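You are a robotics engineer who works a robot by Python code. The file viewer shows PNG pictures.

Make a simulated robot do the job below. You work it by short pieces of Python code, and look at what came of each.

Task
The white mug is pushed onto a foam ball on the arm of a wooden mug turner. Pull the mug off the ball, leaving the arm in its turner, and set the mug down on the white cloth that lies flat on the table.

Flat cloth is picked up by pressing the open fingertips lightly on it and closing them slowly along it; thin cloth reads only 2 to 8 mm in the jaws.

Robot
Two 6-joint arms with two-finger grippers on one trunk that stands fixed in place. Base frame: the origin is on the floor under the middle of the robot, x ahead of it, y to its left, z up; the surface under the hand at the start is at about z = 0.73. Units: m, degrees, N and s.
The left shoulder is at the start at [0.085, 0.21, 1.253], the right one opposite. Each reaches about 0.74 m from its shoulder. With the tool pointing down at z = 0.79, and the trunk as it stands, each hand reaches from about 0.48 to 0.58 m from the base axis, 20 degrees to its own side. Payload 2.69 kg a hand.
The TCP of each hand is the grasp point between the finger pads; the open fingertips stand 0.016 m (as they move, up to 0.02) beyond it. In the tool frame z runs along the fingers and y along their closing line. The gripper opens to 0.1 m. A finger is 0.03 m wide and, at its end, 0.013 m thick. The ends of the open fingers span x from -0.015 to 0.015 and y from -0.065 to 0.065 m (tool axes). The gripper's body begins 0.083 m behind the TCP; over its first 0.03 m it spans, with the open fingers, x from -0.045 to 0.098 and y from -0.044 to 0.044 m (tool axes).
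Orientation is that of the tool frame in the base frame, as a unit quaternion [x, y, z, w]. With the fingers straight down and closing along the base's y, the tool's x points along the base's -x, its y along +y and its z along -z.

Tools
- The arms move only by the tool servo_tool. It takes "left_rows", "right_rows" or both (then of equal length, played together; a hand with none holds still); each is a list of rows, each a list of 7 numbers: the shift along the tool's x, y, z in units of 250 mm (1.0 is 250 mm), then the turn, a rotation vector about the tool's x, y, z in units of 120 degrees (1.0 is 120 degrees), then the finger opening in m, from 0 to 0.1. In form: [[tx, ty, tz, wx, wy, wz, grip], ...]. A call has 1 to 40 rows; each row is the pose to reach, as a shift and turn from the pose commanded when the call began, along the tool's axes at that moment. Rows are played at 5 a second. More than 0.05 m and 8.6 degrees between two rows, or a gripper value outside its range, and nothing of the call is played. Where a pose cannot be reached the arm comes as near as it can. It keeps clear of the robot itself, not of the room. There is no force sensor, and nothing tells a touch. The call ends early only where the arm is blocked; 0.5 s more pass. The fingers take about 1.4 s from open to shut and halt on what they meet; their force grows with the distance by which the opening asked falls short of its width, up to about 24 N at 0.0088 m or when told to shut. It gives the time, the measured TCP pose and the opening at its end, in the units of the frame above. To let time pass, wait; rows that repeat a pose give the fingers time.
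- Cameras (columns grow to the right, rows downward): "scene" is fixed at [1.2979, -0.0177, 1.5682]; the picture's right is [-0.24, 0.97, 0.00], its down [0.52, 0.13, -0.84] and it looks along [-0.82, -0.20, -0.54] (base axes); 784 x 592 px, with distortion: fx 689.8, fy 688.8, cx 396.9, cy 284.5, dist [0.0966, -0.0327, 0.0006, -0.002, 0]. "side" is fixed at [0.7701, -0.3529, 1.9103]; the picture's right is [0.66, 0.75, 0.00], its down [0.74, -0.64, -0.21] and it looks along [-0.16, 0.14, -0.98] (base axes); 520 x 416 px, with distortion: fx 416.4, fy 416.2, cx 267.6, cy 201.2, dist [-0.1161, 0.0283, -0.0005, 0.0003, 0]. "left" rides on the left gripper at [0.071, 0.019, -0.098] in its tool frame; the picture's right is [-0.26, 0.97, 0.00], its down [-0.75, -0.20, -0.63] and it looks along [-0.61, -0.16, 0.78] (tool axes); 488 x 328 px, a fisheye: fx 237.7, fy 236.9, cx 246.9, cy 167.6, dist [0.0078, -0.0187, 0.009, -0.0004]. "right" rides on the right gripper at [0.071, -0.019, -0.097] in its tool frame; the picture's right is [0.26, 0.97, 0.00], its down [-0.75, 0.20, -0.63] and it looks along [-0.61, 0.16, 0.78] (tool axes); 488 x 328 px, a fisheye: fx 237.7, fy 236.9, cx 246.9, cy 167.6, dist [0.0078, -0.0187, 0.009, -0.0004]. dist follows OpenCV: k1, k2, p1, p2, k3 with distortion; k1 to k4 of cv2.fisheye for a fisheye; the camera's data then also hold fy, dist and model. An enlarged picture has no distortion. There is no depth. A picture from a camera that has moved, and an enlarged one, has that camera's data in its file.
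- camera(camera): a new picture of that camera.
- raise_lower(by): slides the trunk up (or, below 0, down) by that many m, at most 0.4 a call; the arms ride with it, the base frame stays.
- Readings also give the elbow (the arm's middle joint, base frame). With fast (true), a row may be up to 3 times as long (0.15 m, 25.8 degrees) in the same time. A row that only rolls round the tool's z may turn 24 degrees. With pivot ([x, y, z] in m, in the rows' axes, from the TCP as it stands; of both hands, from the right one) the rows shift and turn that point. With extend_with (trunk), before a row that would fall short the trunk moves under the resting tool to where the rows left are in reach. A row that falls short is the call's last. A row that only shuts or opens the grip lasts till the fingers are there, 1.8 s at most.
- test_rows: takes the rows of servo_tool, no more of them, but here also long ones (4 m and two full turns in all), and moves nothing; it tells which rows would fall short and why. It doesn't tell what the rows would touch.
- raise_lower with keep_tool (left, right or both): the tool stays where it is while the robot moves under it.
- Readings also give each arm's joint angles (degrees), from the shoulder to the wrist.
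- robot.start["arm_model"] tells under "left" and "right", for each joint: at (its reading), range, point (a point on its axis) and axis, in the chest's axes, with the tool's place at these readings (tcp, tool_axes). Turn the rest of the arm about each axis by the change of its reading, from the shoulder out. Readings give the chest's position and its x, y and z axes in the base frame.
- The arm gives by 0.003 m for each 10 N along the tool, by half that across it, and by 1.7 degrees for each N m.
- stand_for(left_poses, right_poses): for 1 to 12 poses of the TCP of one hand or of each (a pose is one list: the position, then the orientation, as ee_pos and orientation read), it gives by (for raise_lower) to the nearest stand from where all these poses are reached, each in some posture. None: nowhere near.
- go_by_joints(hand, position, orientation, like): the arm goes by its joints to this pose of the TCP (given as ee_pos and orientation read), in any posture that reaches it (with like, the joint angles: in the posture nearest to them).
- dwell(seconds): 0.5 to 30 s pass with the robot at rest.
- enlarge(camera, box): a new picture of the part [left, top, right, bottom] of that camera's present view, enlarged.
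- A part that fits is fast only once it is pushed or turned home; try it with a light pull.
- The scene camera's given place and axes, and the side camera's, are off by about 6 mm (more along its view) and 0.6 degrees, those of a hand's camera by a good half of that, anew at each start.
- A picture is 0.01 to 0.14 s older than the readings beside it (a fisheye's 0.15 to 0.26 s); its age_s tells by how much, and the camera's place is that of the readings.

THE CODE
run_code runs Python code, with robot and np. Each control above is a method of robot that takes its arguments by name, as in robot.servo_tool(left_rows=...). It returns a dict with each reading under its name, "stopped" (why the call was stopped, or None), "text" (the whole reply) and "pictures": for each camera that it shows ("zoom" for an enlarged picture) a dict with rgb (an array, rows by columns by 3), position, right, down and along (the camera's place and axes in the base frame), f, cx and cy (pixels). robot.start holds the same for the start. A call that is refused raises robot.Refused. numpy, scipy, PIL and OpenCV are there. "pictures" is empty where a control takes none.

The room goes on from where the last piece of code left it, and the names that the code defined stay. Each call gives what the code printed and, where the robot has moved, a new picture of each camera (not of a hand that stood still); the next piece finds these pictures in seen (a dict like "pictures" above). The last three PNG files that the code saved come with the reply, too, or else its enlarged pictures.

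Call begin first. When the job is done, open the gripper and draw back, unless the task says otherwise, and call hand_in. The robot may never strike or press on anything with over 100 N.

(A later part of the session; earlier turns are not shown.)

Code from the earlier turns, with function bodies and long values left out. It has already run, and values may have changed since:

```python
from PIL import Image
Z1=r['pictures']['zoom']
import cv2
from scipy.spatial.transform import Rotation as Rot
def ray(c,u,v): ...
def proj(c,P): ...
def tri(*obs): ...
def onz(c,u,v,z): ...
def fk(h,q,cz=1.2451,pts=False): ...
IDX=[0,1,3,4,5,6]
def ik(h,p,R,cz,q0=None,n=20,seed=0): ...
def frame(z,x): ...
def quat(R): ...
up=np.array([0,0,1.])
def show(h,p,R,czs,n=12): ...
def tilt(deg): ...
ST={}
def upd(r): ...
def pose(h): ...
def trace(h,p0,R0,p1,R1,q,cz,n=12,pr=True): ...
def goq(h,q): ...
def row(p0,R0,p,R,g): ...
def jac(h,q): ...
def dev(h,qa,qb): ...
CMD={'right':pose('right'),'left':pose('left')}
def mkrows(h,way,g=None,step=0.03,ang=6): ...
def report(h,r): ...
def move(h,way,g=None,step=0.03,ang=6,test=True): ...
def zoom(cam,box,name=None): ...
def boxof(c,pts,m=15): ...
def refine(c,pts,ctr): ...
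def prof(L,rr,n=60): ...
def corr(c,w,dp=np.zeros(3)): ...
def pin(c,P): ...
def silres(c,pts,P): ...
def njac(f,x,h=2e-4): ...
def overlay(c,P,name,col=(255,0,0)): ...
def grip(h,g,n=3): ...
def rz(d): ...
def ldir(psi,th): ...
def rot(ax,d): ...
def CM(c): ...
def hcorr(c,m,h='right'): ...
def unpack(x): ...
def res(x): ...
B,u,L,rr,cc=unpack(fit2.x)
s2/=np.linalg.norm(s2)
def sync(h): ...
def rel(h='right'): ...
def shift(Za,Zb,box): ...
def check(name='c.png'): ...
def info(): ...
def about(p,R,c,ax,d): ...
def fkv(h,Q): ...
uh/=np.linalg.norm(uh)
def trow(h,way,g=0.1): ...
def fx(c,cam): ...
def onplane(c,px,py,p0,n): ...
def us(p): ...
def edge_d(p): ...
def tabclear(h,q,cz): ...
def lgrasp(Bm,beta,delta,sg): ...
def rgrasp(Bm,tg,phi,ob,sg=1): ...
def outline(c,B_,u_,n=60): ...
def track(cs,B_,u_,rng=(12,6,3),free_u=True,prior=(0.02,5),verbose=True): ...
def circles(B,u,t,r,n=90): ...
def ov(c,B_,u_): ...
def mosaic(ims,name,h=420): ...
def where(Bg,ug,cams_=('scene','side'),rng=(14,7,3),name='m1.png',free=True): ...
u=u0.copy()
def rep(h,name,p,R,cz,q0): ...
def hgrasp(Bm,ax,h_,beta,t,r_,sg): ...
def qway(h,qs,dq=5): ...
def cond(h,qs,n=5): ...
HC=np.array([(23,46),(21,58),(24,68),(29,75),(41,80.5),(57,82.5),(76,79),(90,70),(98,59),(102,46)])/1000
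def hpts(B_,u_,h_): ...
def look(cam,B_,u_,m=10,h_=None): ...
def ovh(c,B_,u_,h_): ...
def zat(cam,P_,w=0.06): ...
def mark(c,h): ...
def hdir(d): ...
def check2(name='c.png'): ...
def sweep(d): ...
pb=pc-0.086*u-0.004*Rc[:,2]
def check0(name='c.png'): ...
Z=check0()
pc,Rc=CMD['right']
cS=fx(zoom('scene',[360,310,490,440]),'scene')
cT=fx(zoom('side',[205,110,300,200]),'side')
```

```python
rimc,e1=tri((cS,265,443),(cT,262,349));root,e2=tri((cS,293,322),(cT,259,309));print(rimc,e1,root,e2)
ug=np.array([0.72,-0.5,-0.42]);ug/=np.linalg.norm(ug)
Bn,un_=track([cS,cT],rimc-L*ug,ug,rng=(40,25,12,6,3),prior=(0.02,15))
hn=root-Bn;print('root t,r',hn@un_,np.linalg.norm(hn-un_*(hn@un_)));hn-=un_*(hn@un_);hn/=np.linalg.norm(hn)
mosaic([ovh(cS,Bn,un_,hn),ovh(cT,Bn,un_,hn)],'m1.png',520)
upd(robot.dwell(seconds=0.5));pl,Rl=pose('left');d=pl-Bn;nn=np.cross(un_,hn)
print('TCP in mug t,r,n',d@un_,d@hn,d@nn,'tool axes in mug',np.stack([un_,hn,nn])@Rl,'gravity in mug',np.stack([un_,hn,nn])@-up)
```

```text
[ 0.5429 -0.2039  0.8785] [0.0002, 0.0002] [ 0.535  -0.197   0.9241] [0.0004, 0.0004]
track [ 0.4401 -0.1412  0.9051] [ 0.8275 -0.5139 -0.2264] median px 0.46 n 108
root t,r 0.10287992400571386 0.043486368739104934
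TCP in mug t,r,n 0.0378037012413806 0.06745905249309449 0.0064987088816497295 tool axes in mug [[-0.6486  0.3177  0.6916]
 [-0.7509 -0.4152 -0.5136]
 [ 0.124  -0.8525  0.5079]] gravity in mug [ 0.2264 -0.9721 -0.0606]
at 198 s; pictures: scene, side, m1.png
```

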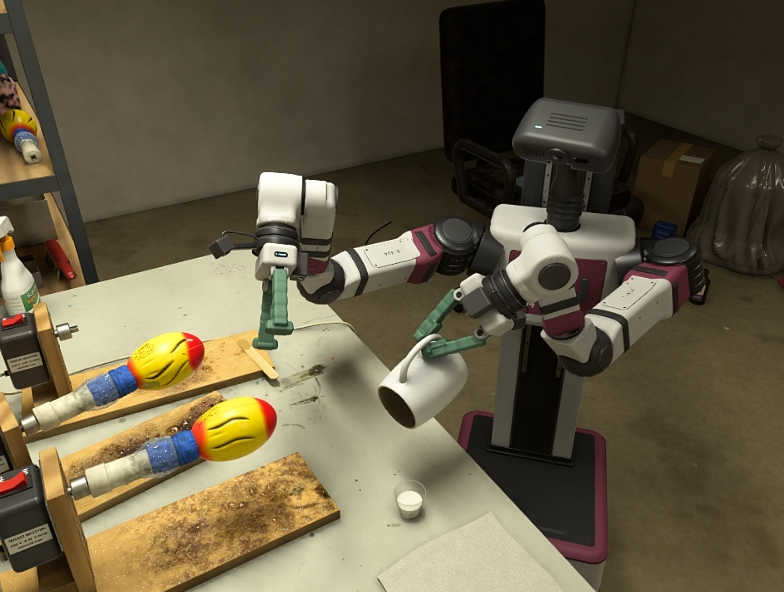

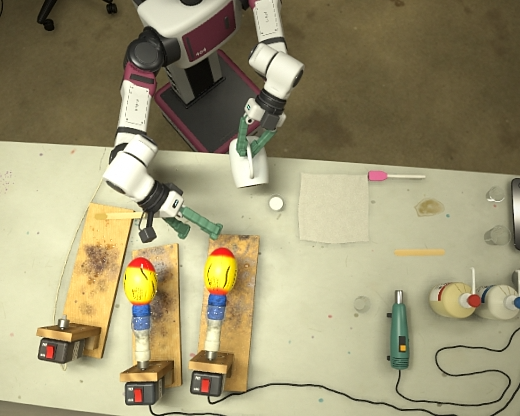

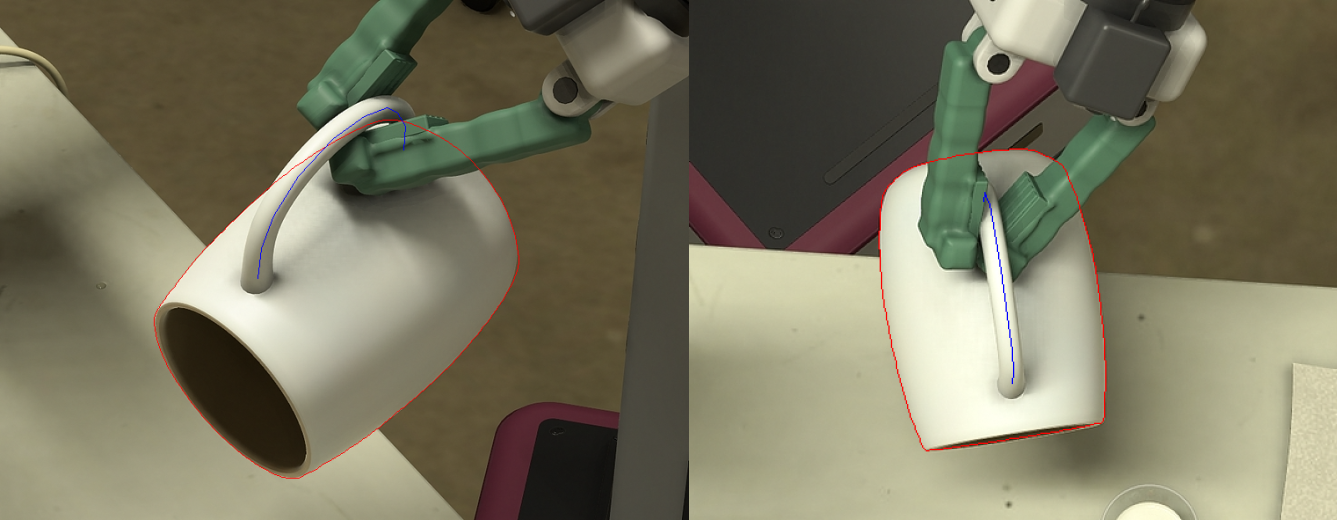

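```python
def mugframe(yaw,pit): 
    ax=ldir(yaw,-pit);h_=up-ax*(up@ax);return ax,h_/np.linalg.norm(h_)
for cz in (1.12,1.18):
  for yaw in (-90,-75):
    print('cz',cz,'yaw',yaw)
    ax,h_=mugframe(yaw,8);RLh=frame(ldir(yaw,32),-up);pLh=np.array([0.48,-0.055,0.98]);Bh=pLh-0.035*ax-0.07*h_
    rep('left','L hand',pLh,RLh,cz,[45,0,0,90,60,-80,-40]);rep('left','L back',pLh-0.07*RLh[:,2],RLh,cz,[45,0,0,90,60,-80,-40])
    p,R=hgrasp(Bh,ax,h_,115,0.085,0.07,-1)
    q=rep('right','R pre',p-0.06*R[:,2],R,cz,[45,10,0,80,20,-100,70]);q=rep('right','R grasp',p,R,cz,q)
  q=rep('right','vertical',np.array([0.48,-0.17,0.95]),frame(-up,[0,1,0]),cz,q);q=rep('right','turned',np.array([0.48,-0.17,0.95]),frame(-up,ldir(200,0)),cz,q)
  for psi in (15,22):
    q=rep('right','over',np.array([0.715,-0.05,0.88])-0.066*ldir(psi,0),frame(ldir(psi,22),-up),cz,q);q=rep('right','place',np.array([0.715,-0.05,0.812])-0.066*ldir(psi,0),frame(ldir(psi,22),-up),cz,q)
```

```text
cz 1.12 yaw -90
  L hand           0.000 [  45.   -8.  105.   58. -109.  -33.] tc 0.35 elbow [0.29 0.14 0.93] wrist xyz [0.48  0.119 1.089]  u -0.404 s 0.225
  L back           0.000 [  47.    8.  110.   75. -107.  -24.] tc 0.39 elbow [0.31 0.22 0.95] wrist xyz [0.48  0.178 1.126]  u -0.448 s 0.265
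  R pre            0.077 [  50.   36.  119.   92. -115.  163.] tc 0.28 elbow [ 0.31 -0.34  1.01] wrist xyz [ 0.44  -0.266  1.208]  u -0.149 s -0.066
  R grasp          0.083 [  43.   27.  117.   80. -115.  154.] tc 0.23 elbow [ 0.3  -0.31  0.96] wrist xyz [ 0.453 -0.259  1.147]  u -0.145 s -0.052
cz 1.12 yaw -75
  L hand           0.000 [  40.  -17.  114.   38. -110.  -29.] tc 0.35 elbow [0.25 0.1  0.92] wrist xyz [0.435 0.113 1.089]  u -0.431 s 0.188
  L back           0.000 [  41.   -1.  125.   57. -112.  -14.] tc 0.37 elbow [0.28 0.18 0.92] wrist xyz [0.42  0.17  1.126]  u -0.483 s 0.216
  R pre            0.087 [  52.   33.  112.   90. -115.  145.] tc 0.28 elbow [ 0.32 -0.33  1.01] wrist xyz [ 0.466 -0.268  1.202]  u -0.130 s -0.049
  R grasp          0.090 [  45.   25.  110.   79. -115.  136.] tc 0.23 elbow [ 0.31 -0.3   0.96] wrist xyz [ 0.478 -0.257  1.141]  u -0.130 s -0.032
  vertical         0.112 [  34.   37.  123.   75. -115.  144.] tc 0.22 elbow [ 0.26 -0.36  0.95] wrist xyz [ 0.422 -0.304  1.128]  u -0.134 s -0.104
  turned           0.112 [  34.   37.  123.   75. -115.   34.] tc 0.22 elbow [ 0.26 -0.36  0.95] wrist xyz [ 0.422 -0.303  1.128]  u -0.134 s -0.105
  over             0.000 [ 32. -16.  81.  -9. -44.  -3.] tc 0.21 elbow [ 0.23 -0.12  0.9 ] wrist xyz [ 0.468 -0.116  0.957]  u -0.240 s 0.056
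  place            0.000 [ 30. -15.  68.  -9. -29.  -1.] tc 0.16 elbow [ 0.23 -0.12  0.89] wrist xyz [ 0.468 -0.116  0.889]  u -0.240 s 0.056
  over             0.000 [ 33. -11.  84.   6. -48. -13.] tc 0.20 elbow [ 0.24 -0.14  0.89] wrist xyz [ 0.478 -0.146  0.957]  u -0.212 s 0.043
  place            0.000 [ 30. -10.  72.   9. -34. -17.] tc 0.16 elbow [ 0.23 -0.15  0.89] wrist xyz [ 0.478 -0.146  0.889]  u -0.212 s 0.043
cz 1.18 yaw -90
  L hand           0.000 [  38.  -10.  100.   52. -105.  -44.] tc 0.37 elbow [0.26 0.14 0.97] wrist xyz [0.48  0.119 1.089]  u -0.404 s 0.225
  L back           0.000 [  40.    4.  108.   69. -106.  -35.] tc 0.41 elbow [0.28 0.2  0.98] wrist xyz [0.48  0.178 1.126]  u -0.448 s 0.265
  R pre            0.077 [  42.   30.  118.   81. -115.  153.] tc 0.29 elbow [ 0.29 -0.33  1.02] wrist xyz [ 0.449 -0.27   1.208]  u -0.140 s -0.062
  R grasp          0.080 [  38.   16.  109.   62. -115.  137.] tc 0.25 elbow [ 0.28 -0.27  0.98] wrist xyz [ 0.472 -0.248  1.137]  u -0.141 s -0.030
cz 1.18 yaw -75
  L hand           0.000 [  32.  -20.  110.   34. -104.  -40.] tc 0.38 elbow [0.22 0.1  0.96] wrist xyz [0.435 0.113 1.089]  u -0.431 s 0.188
  L back           0.000 [  32.   -7.  122.   50. -109.  -27.] tc 0.40 elbow [0.24 0.16 0.95] wrist xyz [0.42  0.17  1.126]  u -0.483 s 0.216
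  R pre            0.086 [  45.   27.  110.   79. -115.  134.] tc 0.30 elbow [ 0.3  -0.31  1.03] wrist xyz [ 0.478 -0.269  1.201]  u -0.121 s -0.040
  R grasp          0.084 [  43.   13.   97.   57. -115.  118.] tc 0.27 elbow [ 0.3  -0.24  1.  ] wrist xyz [ 0.509 -0.232  1.131]  u -0.127 s 0.008
  vertical         0.077 [  35.  -17.   97.  -27. -115.   93.] tc 0.28 elbow [ 0.24 -0.11  0.97] wrist xyz [ 0.436 -0.126  1.106]  u -0.255 s 0.026
  turned           0.077 [  35.  -17.   97.  -27. -115.  -17.] tc 0.28 elbow [ 0.24 -0.11  0.97] wrist xyz [ 0.436 -0.126  1.106]  u -0.255 s 0.026
  over             0.000 [ 30. -15.  70.  -9. -31.  -2.] tc 0.23 elbow [ 0.23 -0.12  0.95] wrist xyz [ 0.468 -0.116  0.957]  u -0.240 s 0.056
  place            0.000 [ 32. -13.  48. -19. -11.  11.] tc 0.16 elbow [ 0.23 -0.13  0.95] wrist xyz [ 0.468 -0.116  0.889]  u -0.240 s 0.056
  over             0.000 [ 31. -10.  73.   9. -36. -17.] tc 0.22 elbow [ 0.23 -0.15  0.95] wrist xyz [ 0.478 -0.146  0.957]  u -0.212 s 0.043
  place            0.000 [ 32.  -9.  57.  17. -21. -24.] tc 0.16 elbow [ 0.24 -0.15  0.95] wrist xyz [ 0.478 -0.146  0.889]  u -0.212 s 0.043
at 198 s; pictures: none, as the robot has not moved
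```

```python
import itertools
out=[]
for cz,x,y,yaw,pit in itertools.product((1.24,1.30),(0.44,0.48),(-0.06,-0.03),(-90,-102),(-8,4)):
    ax,h_=mugframe(yaw,pit);RLh=frame(ldir(yaw,42-pit),-up);pLh=np.array([x,y,0.93]);Bh=pLh-0.035*ax-0.07*h_
    p,R=hgrasp(Bh,ax,h_,115,0.085,0.07,-1);m=[];qs_=[]
    for h,pp_,RR2,q0_ in(('left',pLh,RLh,[35,-5,0,80,50,-90,-50]),('right',p,R,[35,0,0,75,30,-100,110]),('right',p-0.05*R[:,2],R,[35,0,0,85,30,-105,110])):
        e,q=ik(h,pp_,RR2,cz,q0=q0_)[0];m.append(min(q[1]+10,115-abs(q[5]),(q[3]-30)/2)-e*1000);qs_.append(np.round(q[IDX]).astype(int))
    out.append((min(m),cz,x,y,yaw,pit,qs_))
out.sort(key=lambda o:-o[0])
for o in out[:8]: print(round(o[0],1),*o[1:6],*o[6])
```

```text
-1.9 1.3 0.48 -0.03 -102 -8 [ 39 -12  66  34 -98 -78] [  23   -6   93   27 -102  119] [  24   -1  104   34 -110  126]
-5.0 1.3 0.48 -0.03 -90 -8 [ 33 -15  76  28 -95 -68] [  29   -3   84   33 -103  110] [  30    3   93   41 -111  116]
-5.1 1.3 0.48 -0.06 -102 -8 [ 42 -15  62  32 -94 -77] [  22   -1   95   32 -102  120] [  23    5  104   40 -109  127]
-6.3 1.24 0.48 -0.06 -102 -8 [  43  -16   74   33 -105  -69] [  26    1  105   36 -112  129] [  26   10  112   50 -115  138]
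-6.9 1.3 0.44 -0.03 -102 -8 [  30  -17   81   28 -105  -77] [  16  -11  104   22 -106  117] [  17   -5  114   31 -115  125]
-8.5 1.3 0.48 -0.06 -90 -8 [ 35 -19  72  25 -92 -68] [  28    2   85   38 -104  110] [  29    8   93   46 -111  116]
-9.7 1.24 0.48 -0.06 -90 -8 [  37  -20   83   25 -102  -61] [  31    4   96   43 -114  119] [  32   13  102   56 -115  126]
-10.5 1.3 0.44 -0.03 -90 -8 [  24  -20   88   22 -101  -70] [  22   -6   96   30 -109  110] [  23    1  105   40 -115  117]
at 198 s; pictures: none, as the robot has not moved
```

```python
out=[]
for cz,x,y,yaw,pl_ in itertools.product((1.18,1.24,1.30),(0.47,0.51),(-0.025,0.0,0.02),(-90,-100),(48,)):
    ax,h_=mugframe(yaw,-13);RLh=frame(ldir(yaw,pl_),-up);pLh=np.array([x,y,0.93]);Bh=pLh-0.035*ax-0.07*h_
    p,R=hgrasp(Bh,ax,h_,122,0.087,0.071,-1);m=[];qs_=[]
    for h,pp_,RR2,q0_ in(('left',pLh,RLh,[35,-5,0,80,50,-90,-50]),('right',p,R,[35,0,0,75,30,-100,110]),('right',p-0.05*R[:,2],R,[35,0,0,85,30,-105,110])):
        e,q=ik(h,pp_,RR2,cz,q0=q0_)[0];m.append(min(q[1]+10,115-abs(q[5]),(q[3]-30)/2)-e*1000);qs_.append(np.round(q[IDX]).astype(int))
    out.append((min(m),cz,x,y,yaw,pl_,qs_))
out.sort(key=lambda o:-o[0])
for o in out[:8]: print(round(o[0],1),*o[1:6],*o[6])
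```

```text
6.0 1.24 0.51 0.02 -90 48 [  38   -4   82   42 -103  -61] [  36   -1   81   47 -100  116] [  37    6   88   55 -105  122]
5.5 1.3 0.51 0.02 -90 48 [ 37  -4  71  40 -93 -71] [ 36  -2  68  46 -91 106] [ 35   4  78  51 -98 112]
5.4 1.24 0.51 0.0 -100 48 [  44   -5   72   45 -104  -70] [ 29  -1  93  43 -99 125] [  29    6  101   52 -104  132]
5.1 1.3 0.51 0.0 -100 48 [ 44  -5  58  43 -93 -80] [ 27  -2  81  42 -90 115] [ 26   4  92  48 -97 121]
5.0 1.24 0.51 0.02 -100 48 [  43   -2   74   47 -105  -70] [ 30  -5  92  40 -99 124] [  30    2  101   48 -105  131]
4.9 1.3 0.51 0.02 -100 48 [ 43  -3  60  44 -95 -80] [ 28  -5  80  39 -89 116] [ 27   0  91  45 -97 121]
4.4 1.18 0.51 0.02 -90 48 [  42   -2   91   47 -110  -52] [  40    0   90   51 -107  126] [  41    8   96   61 -111  133]
4.4 1.18 0.51 0.0 -90 48 [  43   -6   89   43 -110  -52] [  39    4   91   55 -108  127] [  40   12   96   65 -110  132]
at 198 s; pictures: none, as the robot has not moved
```

```python
sync('left');pl,Rl=CMD['left'];q=ST['left_joint angles']
pA=np.array([0.53,-0.03,0.95]);RLh=frame(ldir(-92,48),-up);pLh=np.array([0.515,0.012,0.93])
print('turn',np.degrees(Rot.from_matrix(RLh@Rl.T).as_rotvec()))
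q=trace('left',pl,Rl,pA,Rl,q,0.90,3)
for cz in (1.0,1.1): q=rep('left','cz%.2f'%cz,pA,Rl,cz,q)
pB=np.array([0.525,0.012,0.94]);q=trace('left',pA,Rl,pB,Rl,q,1.1,1)
for cz in (1.15,1.2,1.27): q=rep('left','cz%.2f'%cz,pB,Rl,cz,q)
q=trace('left',pB,Rl,pLh,RLh,q,1.27,4)
```

```text
turn [ 12.3941 -30.2544 -45.2507]
0.33 0.0 [  82.   -8.    0.   91.   50. -111.   40.]
0.67 0.0 [  79.   -0.    0.   94.   58. -111.   39.]
1.0 0.0 [  77.    8.    0.   94.   65. -110.   37.]
  cz1.00           0.000 [  61.    0.  101.   55. -110.   28.] tc 0.31 elbow [0.34 0.16 0.88] wrist xyz [0.49  0.125 1.078]  u -0.402 s 0.236
  cz1.10           0.000 [  48.   -7.  100.   44. -106.   13.] tc 0.34 elbow [0.3  0.14 0.92] wrist xyz [0.49  0.125 1.078]  u -0.402 s 0.236
1.0 0.0 [  44.    0.    0.  105.   51. -106.   13.]
  cz1.15           0.000 [  39.   -2.  101.   47. -102.    5.] tc 0.37 elbow [0.27 0.18 0.94] wrist xyz [0.485 0.167 1.068]  u -0.436 s 0.261
  cz1.20           0.000 [ 34.  -4.  96.  44. -97.  -3.] tc 0.38 elbow [0.25 0.17 0.98] wrist xyz [0.485 0.167 1.068]  u -0.436 s 0.261
  cz1.27           0.000 [ 31.  -5.  85.  43. -87. -14.] tc 0.38 elbow [0.24 0.17 1.04] wrist xyz [0.485 0.167 1.068]  u -0.436 s 0.261
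0.25 0.0 [ 33.  -4.   0.  81.  45. -90. -28.]
0.5 0.0 [ 35.  -4.   0.  78.  45. -93. -41.]
0.75 0.0 [ 38.  -4.   0.  75.  44. -95. -55.]
1.0 0.0 [ 40.  -5.   0.  73.  41. -97. -68.]
at 198 s; pictures: none, as the robot has not moved
```

```python
move('left',[(np.array([0.52,0.012,0.945]),Rl)],step=0.008)
r=upd(robot.raise_lower(by=0.37,keep_tool='left'));print(r['stopped'],r['left_ee_pos'],r['left_joint angles'],r['chest position'],r['left_width']);sync('left');sync('right')
move('left',[(pLh,RLh)],ang=2.5);upd(robot.dwell(seconds=2))
```

```text
left stopped None pos [0.5187 0.0128 0.9473] err mm [-1.3  0.8  2.3] deg [0. 0. 0.] w 0.0 q [72.8, 16.0, 0.0, 101.0, 74.2, -110.8, 40.5] cz 0.9012 t 203.9
None [0.5192, 0.0127, 0.9466] [29.5, -5.6, 0.0, 88.3, 42.1, -89.4, -12.4] [0.0005, 0.001, 1.2707] 0.0
left stopped None pos [0.5151 0.0119 0.9312] err mm [ 0.1 -0.1  1.2] deg [ 0.1 -0.1 -0.1] w 0.0 q [39.4, -4.6, 0.0, 73.2, 41.3, -97.8, -67.9] cz 1.2706 t 214.9
at 217 s; pictures: scene, right, left, side
```

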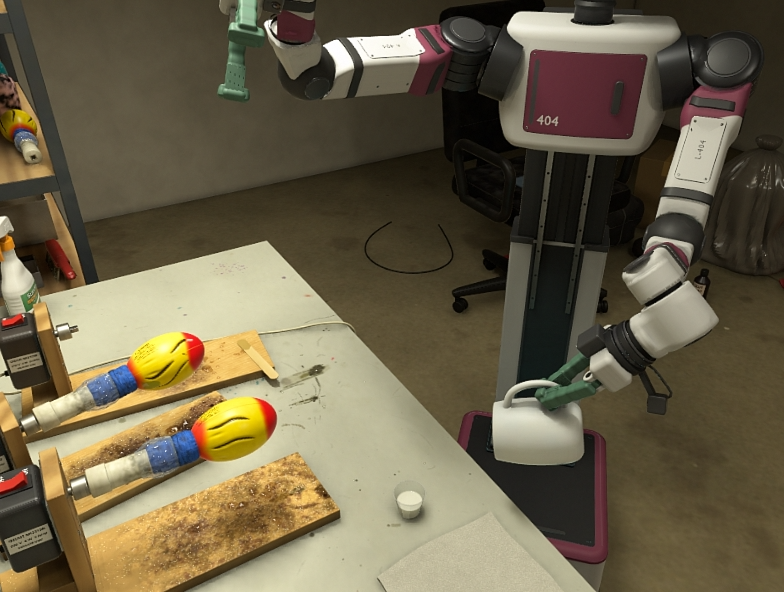

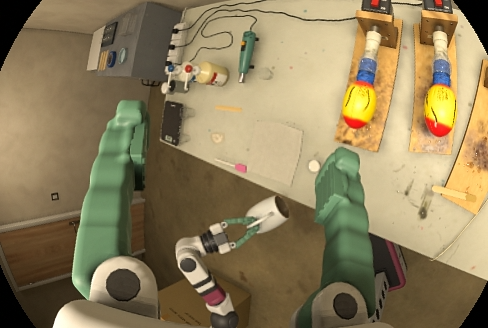

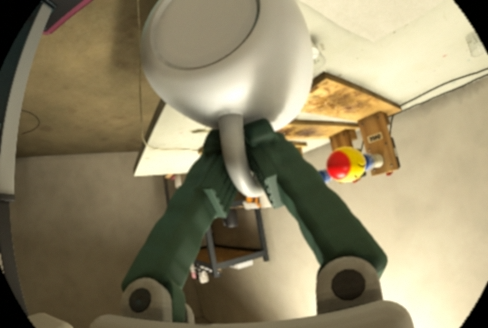

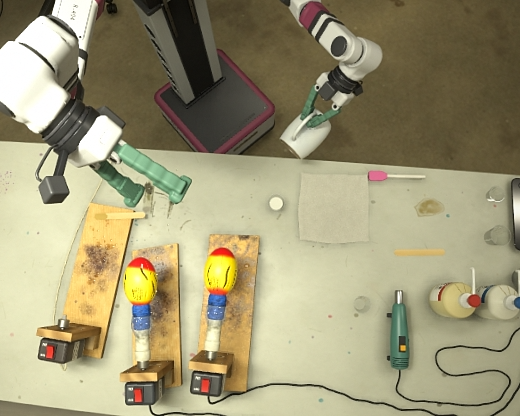

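```python
ax,h_=mugframe(-92,-10);Bg=pose('left')[0]-0.036*ax-0.07*h_
cS=look('scene',Bg,ax,14,h_);cT=look('side',Bg,ax,8,h_)
Bn,un_=track([cS,cT],Bg,ax,rng=(40,25,12,6,3),prior=(0.02,15));hn=up-un_*(up@un_);hn/=np.linalg.norm(hn)
mosaic([ovh(cS,Bn,un_,hn),ovh(cT,Bn,un_,hn)],'m1.png',520)
p,R=hgrasp(Bn,un_,hn,122,0.087,0.071,-1)
e,qP=ik('right',p-0.12*R[:,2],R,1.2706,q0=[35,10,0,90,55,-105,120])[0];print(e,np.round(qP))
q1_=np.array(ST['right_joint angles']);q1_[6]=40;q1_[5]=-100
sync('right');way=qway('right',[q1_],8);r=move('right',way,step=0.048,ang=8.4)
sync('right');way=qway('right',[qP],4);print(np.round([w[0] for w in way[::2]],2))
```

```text
track [0.5181 0.0626 0.8719] [ 0.0815 -0.9852 -0.1506] median px 0.57 n 103
3.707954731269528e-09 [  45.   14.    0.   81.   62. -111.  119.]
right stopped None pos [ 0.5805 -0.3718  1.3927] err mm [ 0.3  0.7 -0.7] deg [ 0.1 -0.  -0.2] w 0.1001 q [69.7, 59.9, 0.0, 89.6, 65.4, -100.2, 40.4] cz 1.2706 t 221.2
[[ 0.59 -0.36  1.37]
 [ 0.6  -0.34  1.33]
 [ 0.61 -0.32  1.29]
 [ 0.61 -0.29  1.25]
 [ 0.61 -0.27  1.21]
 [ 0.6  -0.24  1.17]
 [ 0.59 -0.21  1.13]
 [ 0.58 -0.18  1.1 ]
 [ 0.56 -0.16  1.06]
 [ 0.54 -0.13  1.03]]
at 221 s; pictures: scene, right, side, m1.png
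```

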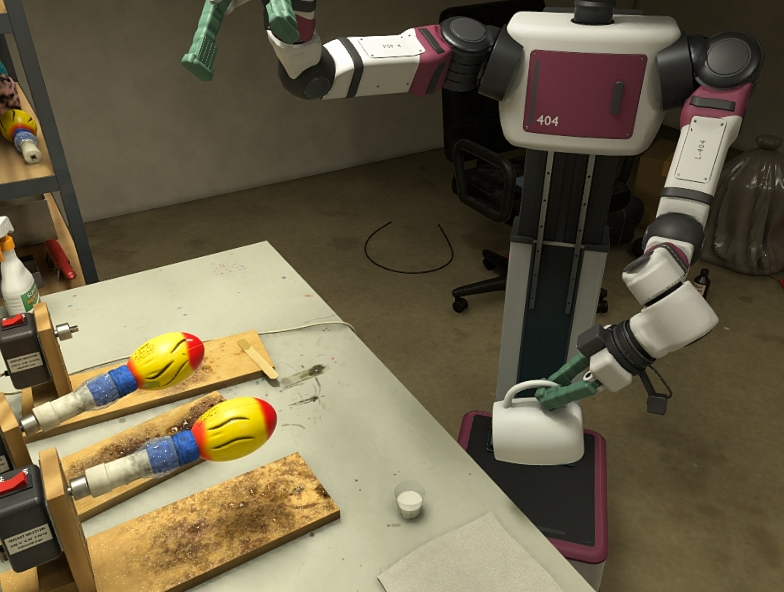

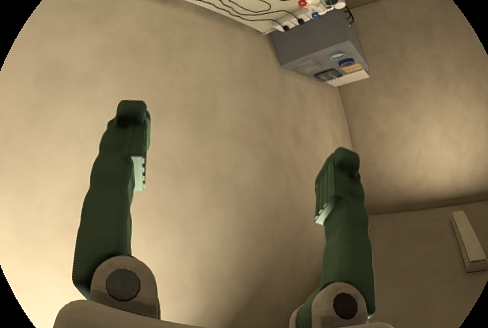

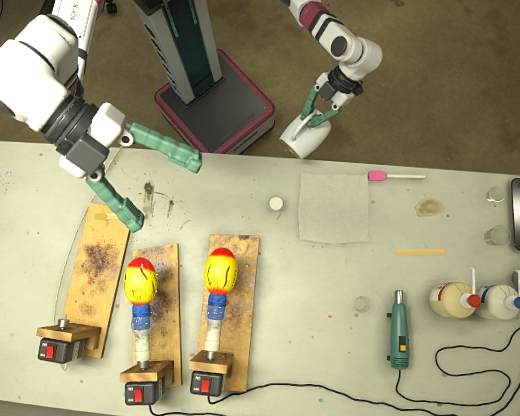

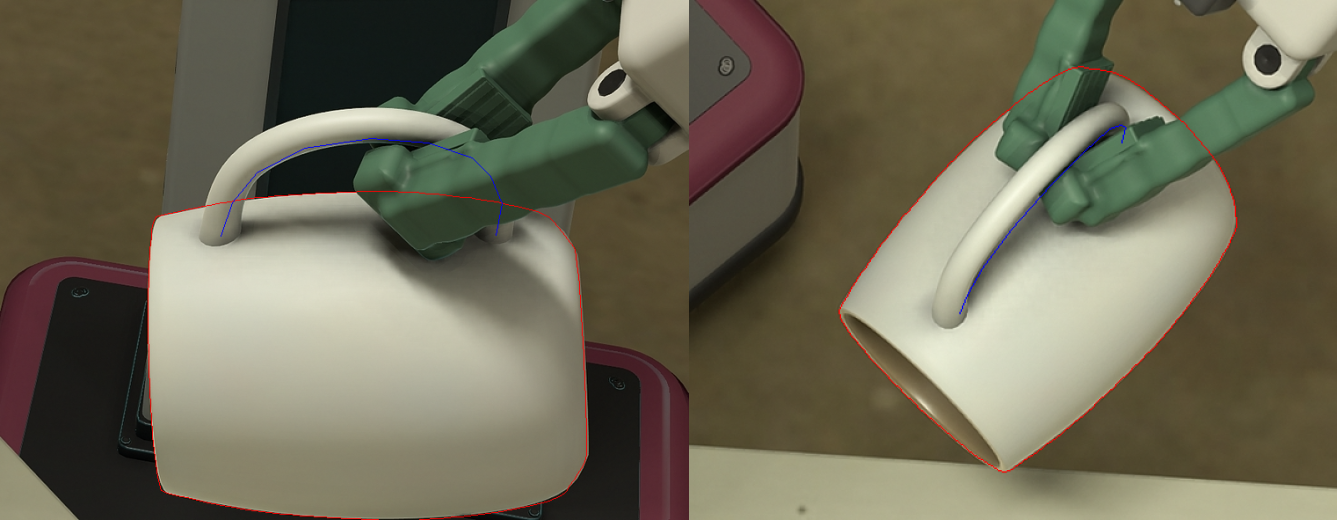

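```python
def fith(obs,B_,u_,h0):
    def f(x):
        Hh=hpts(B_,u_,rot(u_,x[0])@h0);Hh=np.vstack([np.linspace(Hh[i],Hh[i+1],20) for i in range(len(Hh)-1)])
        return np.concatenate([[np.linalg.norm(pin(c,Hh)-np.array(q),axis=1).min() for q in pts] for c,pts in obs])
    A=np.arange(-25,25,0.25);E=[np.mean(f([x])) for x in A];x=A[np.argmin(E)];print('handle turn',x,'px',round(min(E),1));return rot(u_,x)@h0
ps=np.array([(220,235),(226,185),(262,143),(320,124),(380,121),(430,127)])*591/520
pt=(np.array([(950,312),(953,280),(985,228),(1030,175),(1075,130),(1108,112)])-[689,0])*417/520
hn=fith([(cS,ps),(cT,pt)],Bn,un_,hn);nn=np.cross(un_,hn)
p,R=hgrasp(Bn,un_,hn,122,0.087,0.071,-1)
e,qP=ik('right',p-0.10*R[:,2],R,1.2706,q0=qP)[0];print(e,np.round(qP))
sync('right');r=move('right',qway('right',[qP],4),g=0.04,step=0.048,ang=8.4);upd(robot.dwell(seconds=0.7))
import matplotlib;matplotlib.use('Agg');import matplotlib.pyplot as plt
def planeplot(B_,u_,h_,poses,name):
    plt.figure(figsize=(8,6));t,r_=prof(L,rr);plt.plot(t*1e3,r_*1e3,'k');plt.plot(*(HC*1e3).T,lw=22,color='0.8')
    for (p_,R_),col in poses:
        o=np.array([[-.011,-.05],[-.011,.004],[-.015,.004],[-.015,.018],[.015,.018],[.015,.004],[.011,.004],[.011,-.05]])
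        X=p_+o[:,:1]*R_[:,0]+o[:,1:]*R_[:,2]-B_;plt.plot(X@u_*1e3,X@h_*1e3,col);print('TCP t,r,n',np.round(np.stack([u_,h_,np.cross(u_,h_)])@(p_-B_)*1e3,1),'z',np.round(np.stack([u_,h_,np.cross(u_,h_)])@R_[:,2],2))
    plt.axis('equal');plt.grid();plt.savefig(name);plt.close()
planeplot(Bn,un_,hn,[(pose('left'),'b'),((p,R),'r')],'m1.png')
```

```text
handle turn 5.75 px 4.3
1.5111711578527322e-14 [  38.   10.    0.   92.   56. -108.  118.]
right stopped None pos [ 0.5159 -0.1008  1.0042] err mm [ 0.1 -1.   0.2] deg [ 0.1 -0.  -0.1] w 0.0397 q [37.8, 10.3, 0.0, 92.5, 56.6, -108.7, 118.7] cz 1.2706 t 226.2
Traceback (most recent call last):
  File "code74", line 13, in <module>
    import matplotlib;matplotlib.use('Agg');import matplotlib.pyplot as plt
    ^^^^^^^^^^^^^^^^^
ModuleNotFoundError: No module named 'matplotlib'
at 227 s; pictures: scene, right, side
```

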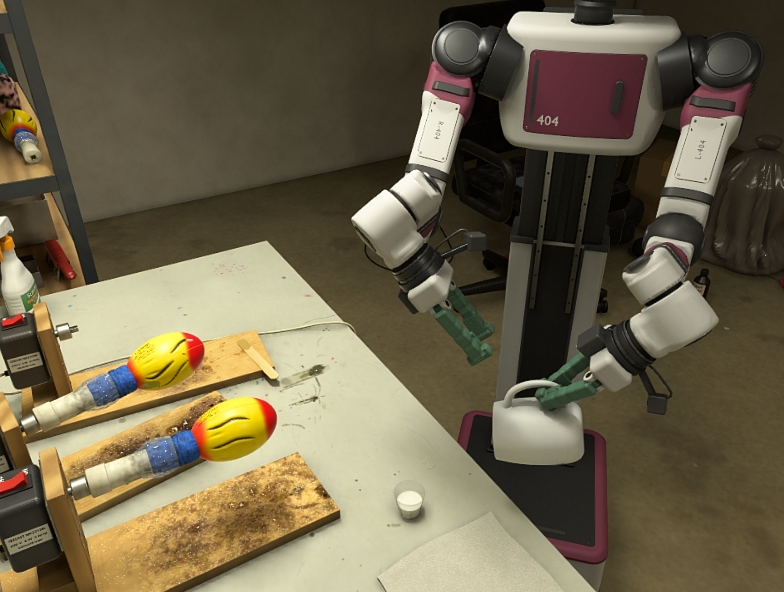

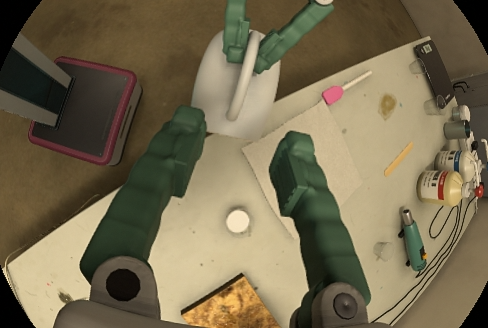

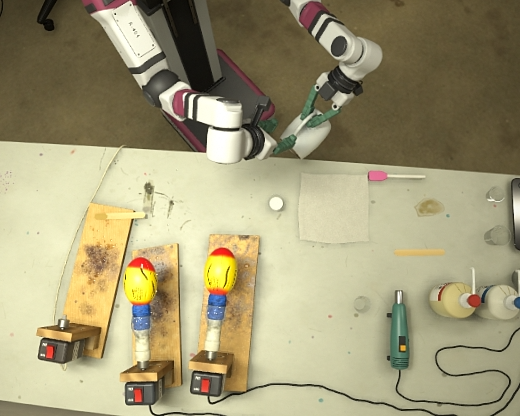

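```python
def planeplot(B_,u_,h_,poses,name):
    im=np.full((600,800,3),255,np.uint8);f=lambda t,r_:np.stack([80+np.array(t)*5000,580-(np.array(r_)-0.025)*5000],1).astype(np.int32)
    cv2.polylines(im,[f(*HC.T)],False,(200,200,200),56);cv2.polylines(im,[f(*prof(L,rr))],False,(0,0,0),2);M=np.stack([u_,h_,np.cross(u_,h_)])
    for (p_,R_),col in poses:
        o=np.array([[-.011,-.05],[-.011,.004],[-.015,.004],[-.015,.018],[.015,.018],[.015,.004],[.011,.004],[.011,-.05]])
        X=p_+o[:,:1]*R_[:,0]+o[:,1:]*R_[:,2]-B_;cv2.polylines(im,[f(X@u_,X@h_)],False,col,2);print('TCP t,r,n',np.round(M@(p_-B_)*1e3,1),'z',np.round(M@R_[:,2],2))
    Image.fromarray(im).save(name)
planeplot(Bn,un_,hn,[(pose('left'),(0,0,255)),((p,R),(255,0,0))],'m1.png')
cR=look('right',Bn,un_,10,hn);Br,_=track([cR],Bn,un_,free_u=False,rng=(20,10,4));print('right cam offset in tool',R.T@(Br-Bn))
mosaic([ovh(cR,Br,un_,hn),mark(zat('scene',p,0.07),'left')],'m2.png',520)
```

```text
TCP t,r,n [42.2 64.7  0.2] z [ 0.77 -0.62  0.14]
TCP t,r,n [87. 71.  0.] z [-0.53 -0.85  0.  ]
track [0.5166 0.061  0.8699] [ 0.0814 -0.9852 -0.1506] median px 0.49 n 45
right cam offset in tool [-0.0023 -0.0018  0.0004]
at 227 s; pictures: m1.png, m2.png
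```

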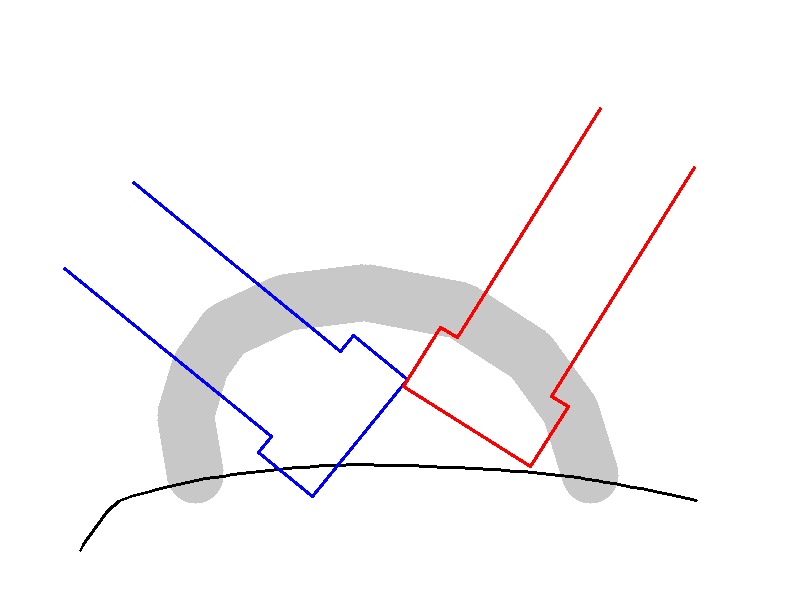

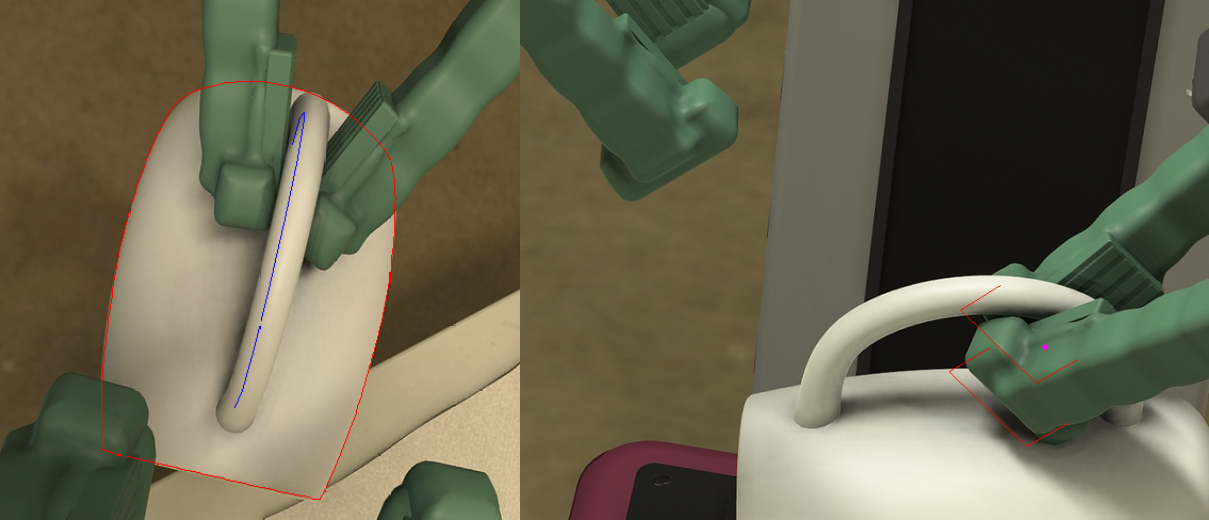

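```python
Bq=Bn+0.7*(Br-Bn)
pG,RG=hgrasp(Bq,un_,hn,118,0.0875,0.0705,-1)
sync('right');r=move('right',[(pG-0.04*RG[:,2],RG),(pG-0.006*RG[:,2],RG)],g=0.036,step=0.006);upd(robot.dwell(seconds=0.7));print(RG.T@(pose('right')[0]-pG))
mosaic([mark(zat(k,pG,0.06),'right') for k in('scene','side')],'m1.png',540);mosaic([zat('right',pG,0.04)['rgb'],zat('left',pG,0.04)['rgb']],'m2.png',480)
```

```text
right stopped None pos [ 0.5173 -0.0398  0.9302] err mm [-0.4 -0.4 -1.2] deg [-0.2  0.2  0.1] w 0.0357 q [37.2, -4.0, 0.0, 78.9, 35.9, -100.2, 107.8] cz 1.2706 t 230.7
[-0.001  -0.0007 -0.0054]
at 231 s; pictures: scene, right, side, m1.png, m2.png
```

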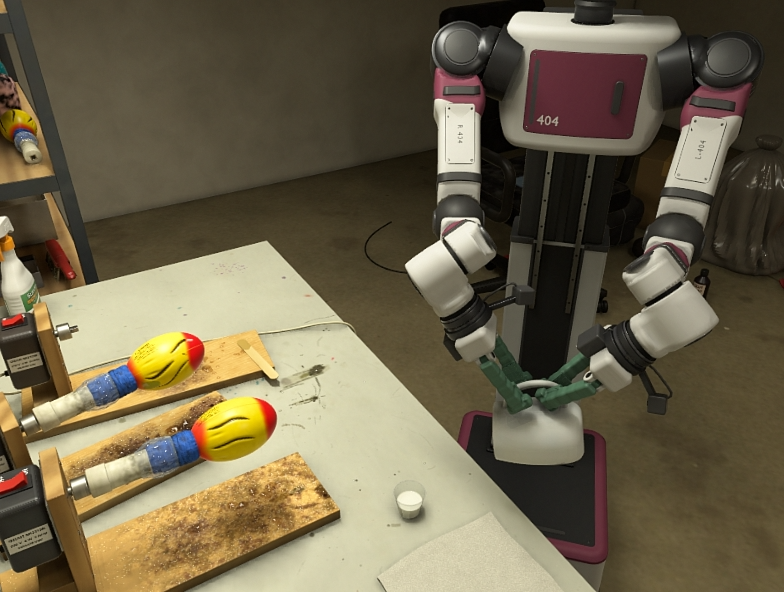

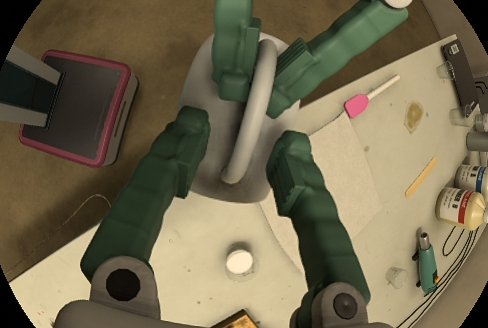

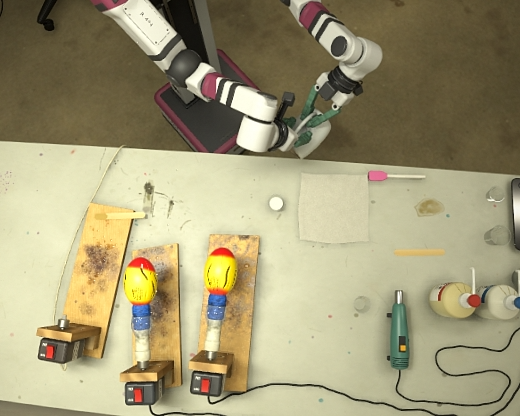

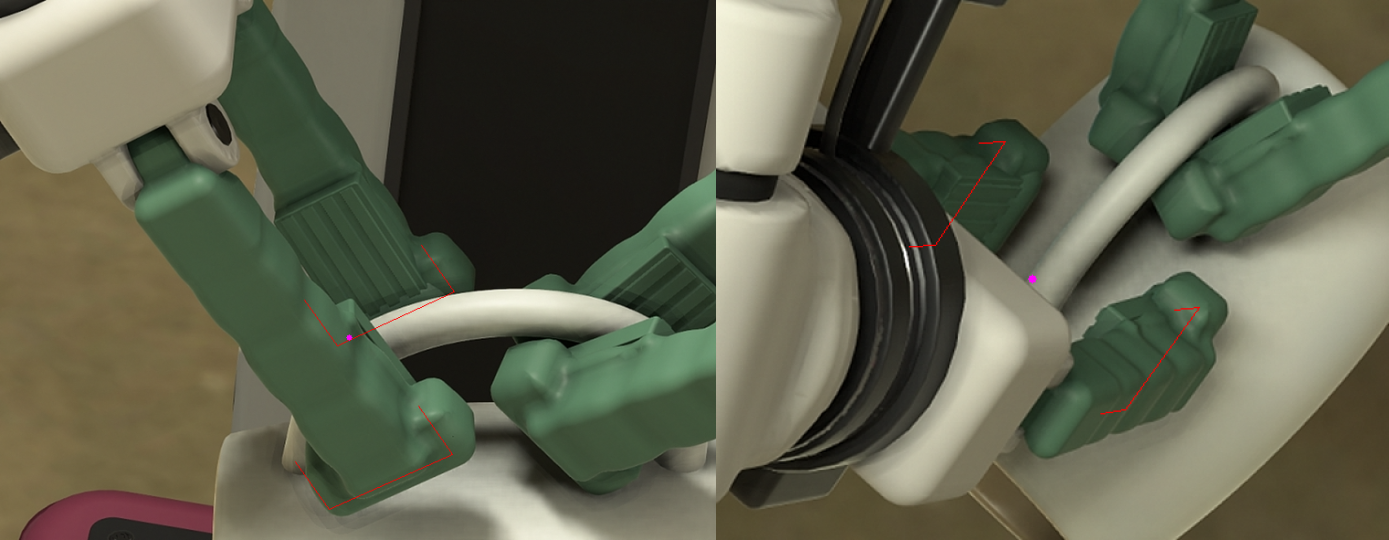

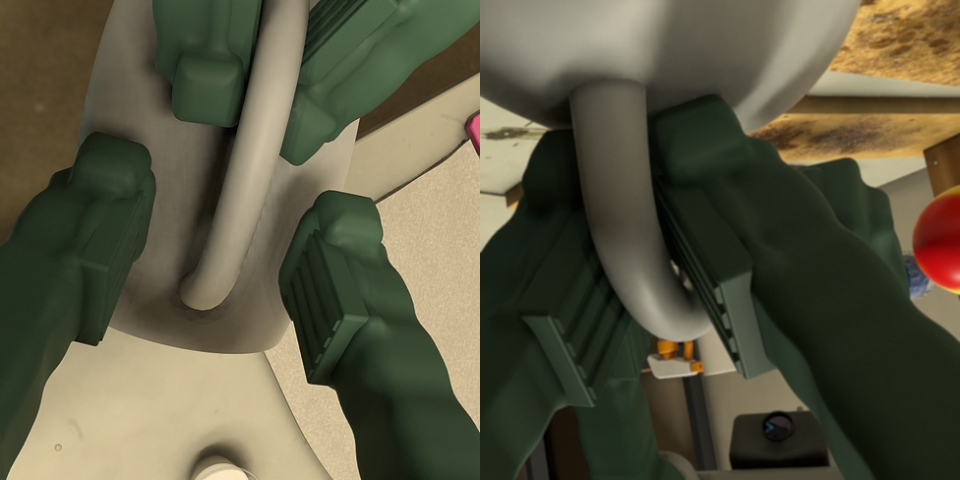

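```python
sync('right');pc,Rc=CMD['right']
move('right',[(pc+0.005*Rc[:,2]+0.0008*un_,Rc)],step=0.002)
for g in (0.02,0.0): grip('right',g,n=3)
upd(robot.dwell(seconds=1));print(ST['right_width'],ST['left_width'],RG.T@(pose('right')[0]-pG))
mosaic([zat(k,pG,0.06)['rgb'] for k in('scene','side')],'m1.png',540);mosaic([zat('right',pG,0.04)['rgb']],'m2.png',480)
```

```text
right stopped None pos [ 0.5187 -0.0375  0.9264] err mm [1.3 0.2 0.2] deg [0. 0. 0.] w 0.0357 q [37.2, -4.4, 0.0, 78.1, 35.4, -99.5, 107.4] cz 1.2706 t 232.2
right stopped None pos [ 0.5189 -0.0368  0.9273] err mm [1.5 0.9 1.1] deg [0.1 0.1 0. ] w 0.0196 q [37.4, -4.4, 0.0, 77.7, 35.4, -99.3, 107.3] cz 1.2706 t 233.6
right stopped None pos [ 0.5186 -0.037   0.9271] err mm [1.2 0.7 0.9] deg [ 0.1 -0.2 -0.2] w 0.0032 q [37.1, -4.4, 0.0, 78.0, 35.4, -99.2, 107.2] cz 1.2706 t 235.0
0.0032 0.0 [-0.0008  0.0006 -0.001 ]
at 236 s; pictures: scene, right, side, m1.png, m2.png
```

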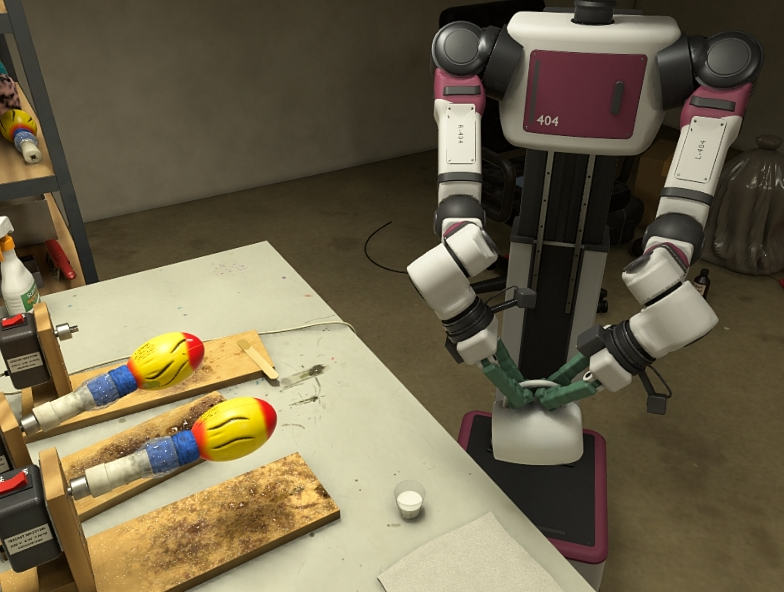

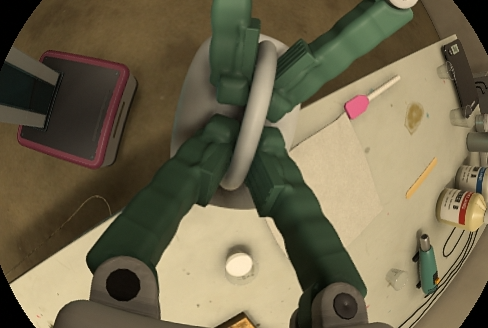

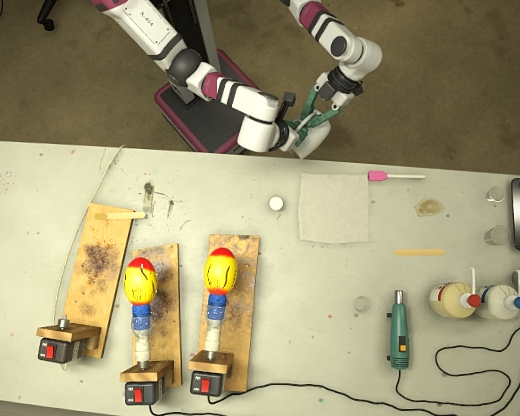

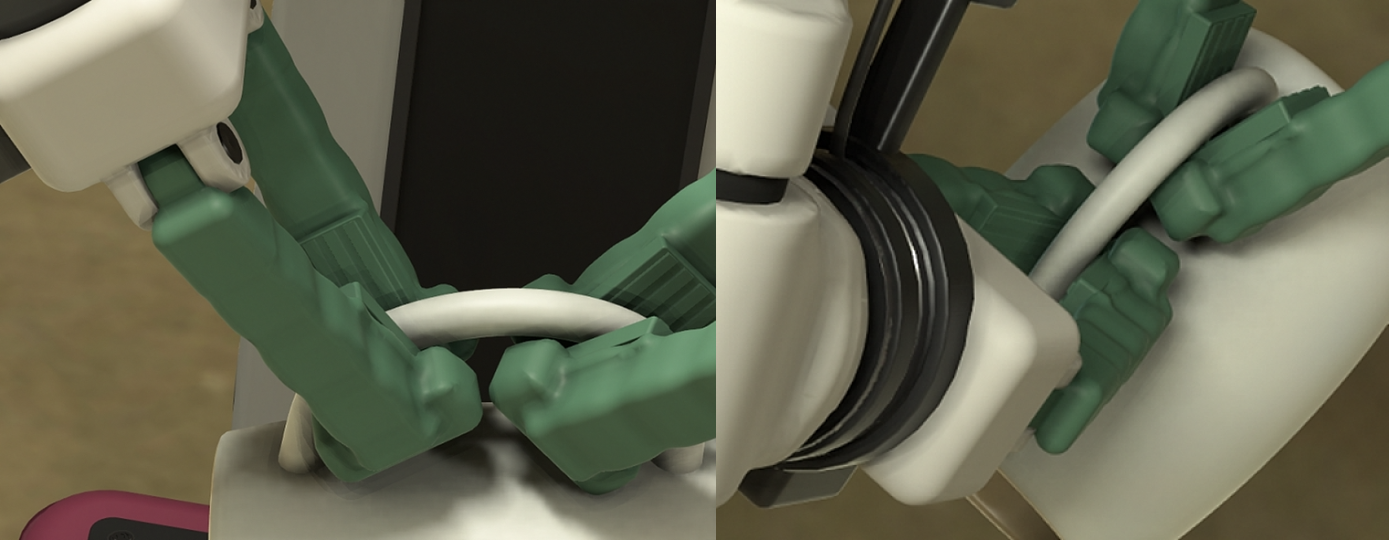

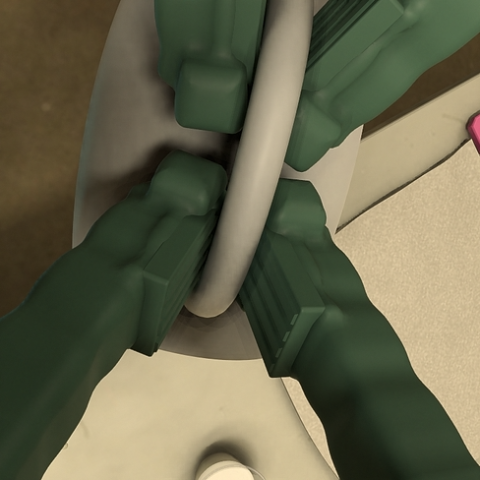

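```python
sync('left');pc,Rc=CMD['left']
move('left',[(pc-0.0015*Rc[:,2],Rc)]*2,g=0.007);upd(robot.dwell(seconds=1));print(ST['right_width'],ST['left_width']);ims=[zat('scene',pG,0.08)['rgb']]
grip('left',0.013);upd(robot.dwell(seconds=1));print(ST['right_width'],ST['left_width']);ims.append(zat('scene',pG,0.08)['rgb'])
mosaic(ims,'m1.png',540)
```

```text
left stopped None pos [0.516  0.0129 0.9318] err mm [0.3 1.3 1.7] deg [0. 0. 0.] w 0.0078 q [39.4, -4.6, 0.0, 73.4, 41.3, -97.8, -67.8] cz 1.2706 t 237.1
0.0 0.0078
left stopped None pos [0.5148 0.0118 0.9304] err mm [-0.9  0.2  0.3] deg [0. 0. 0.] w 0.0127 q [39.4, -4.7, 0.0, 73.4, 41.2, -97.8, -67.8] cz 1.2706 t 239.0
0.0 0.0127
at 240 s; pictures: scene, right, left, side, m1.png
```

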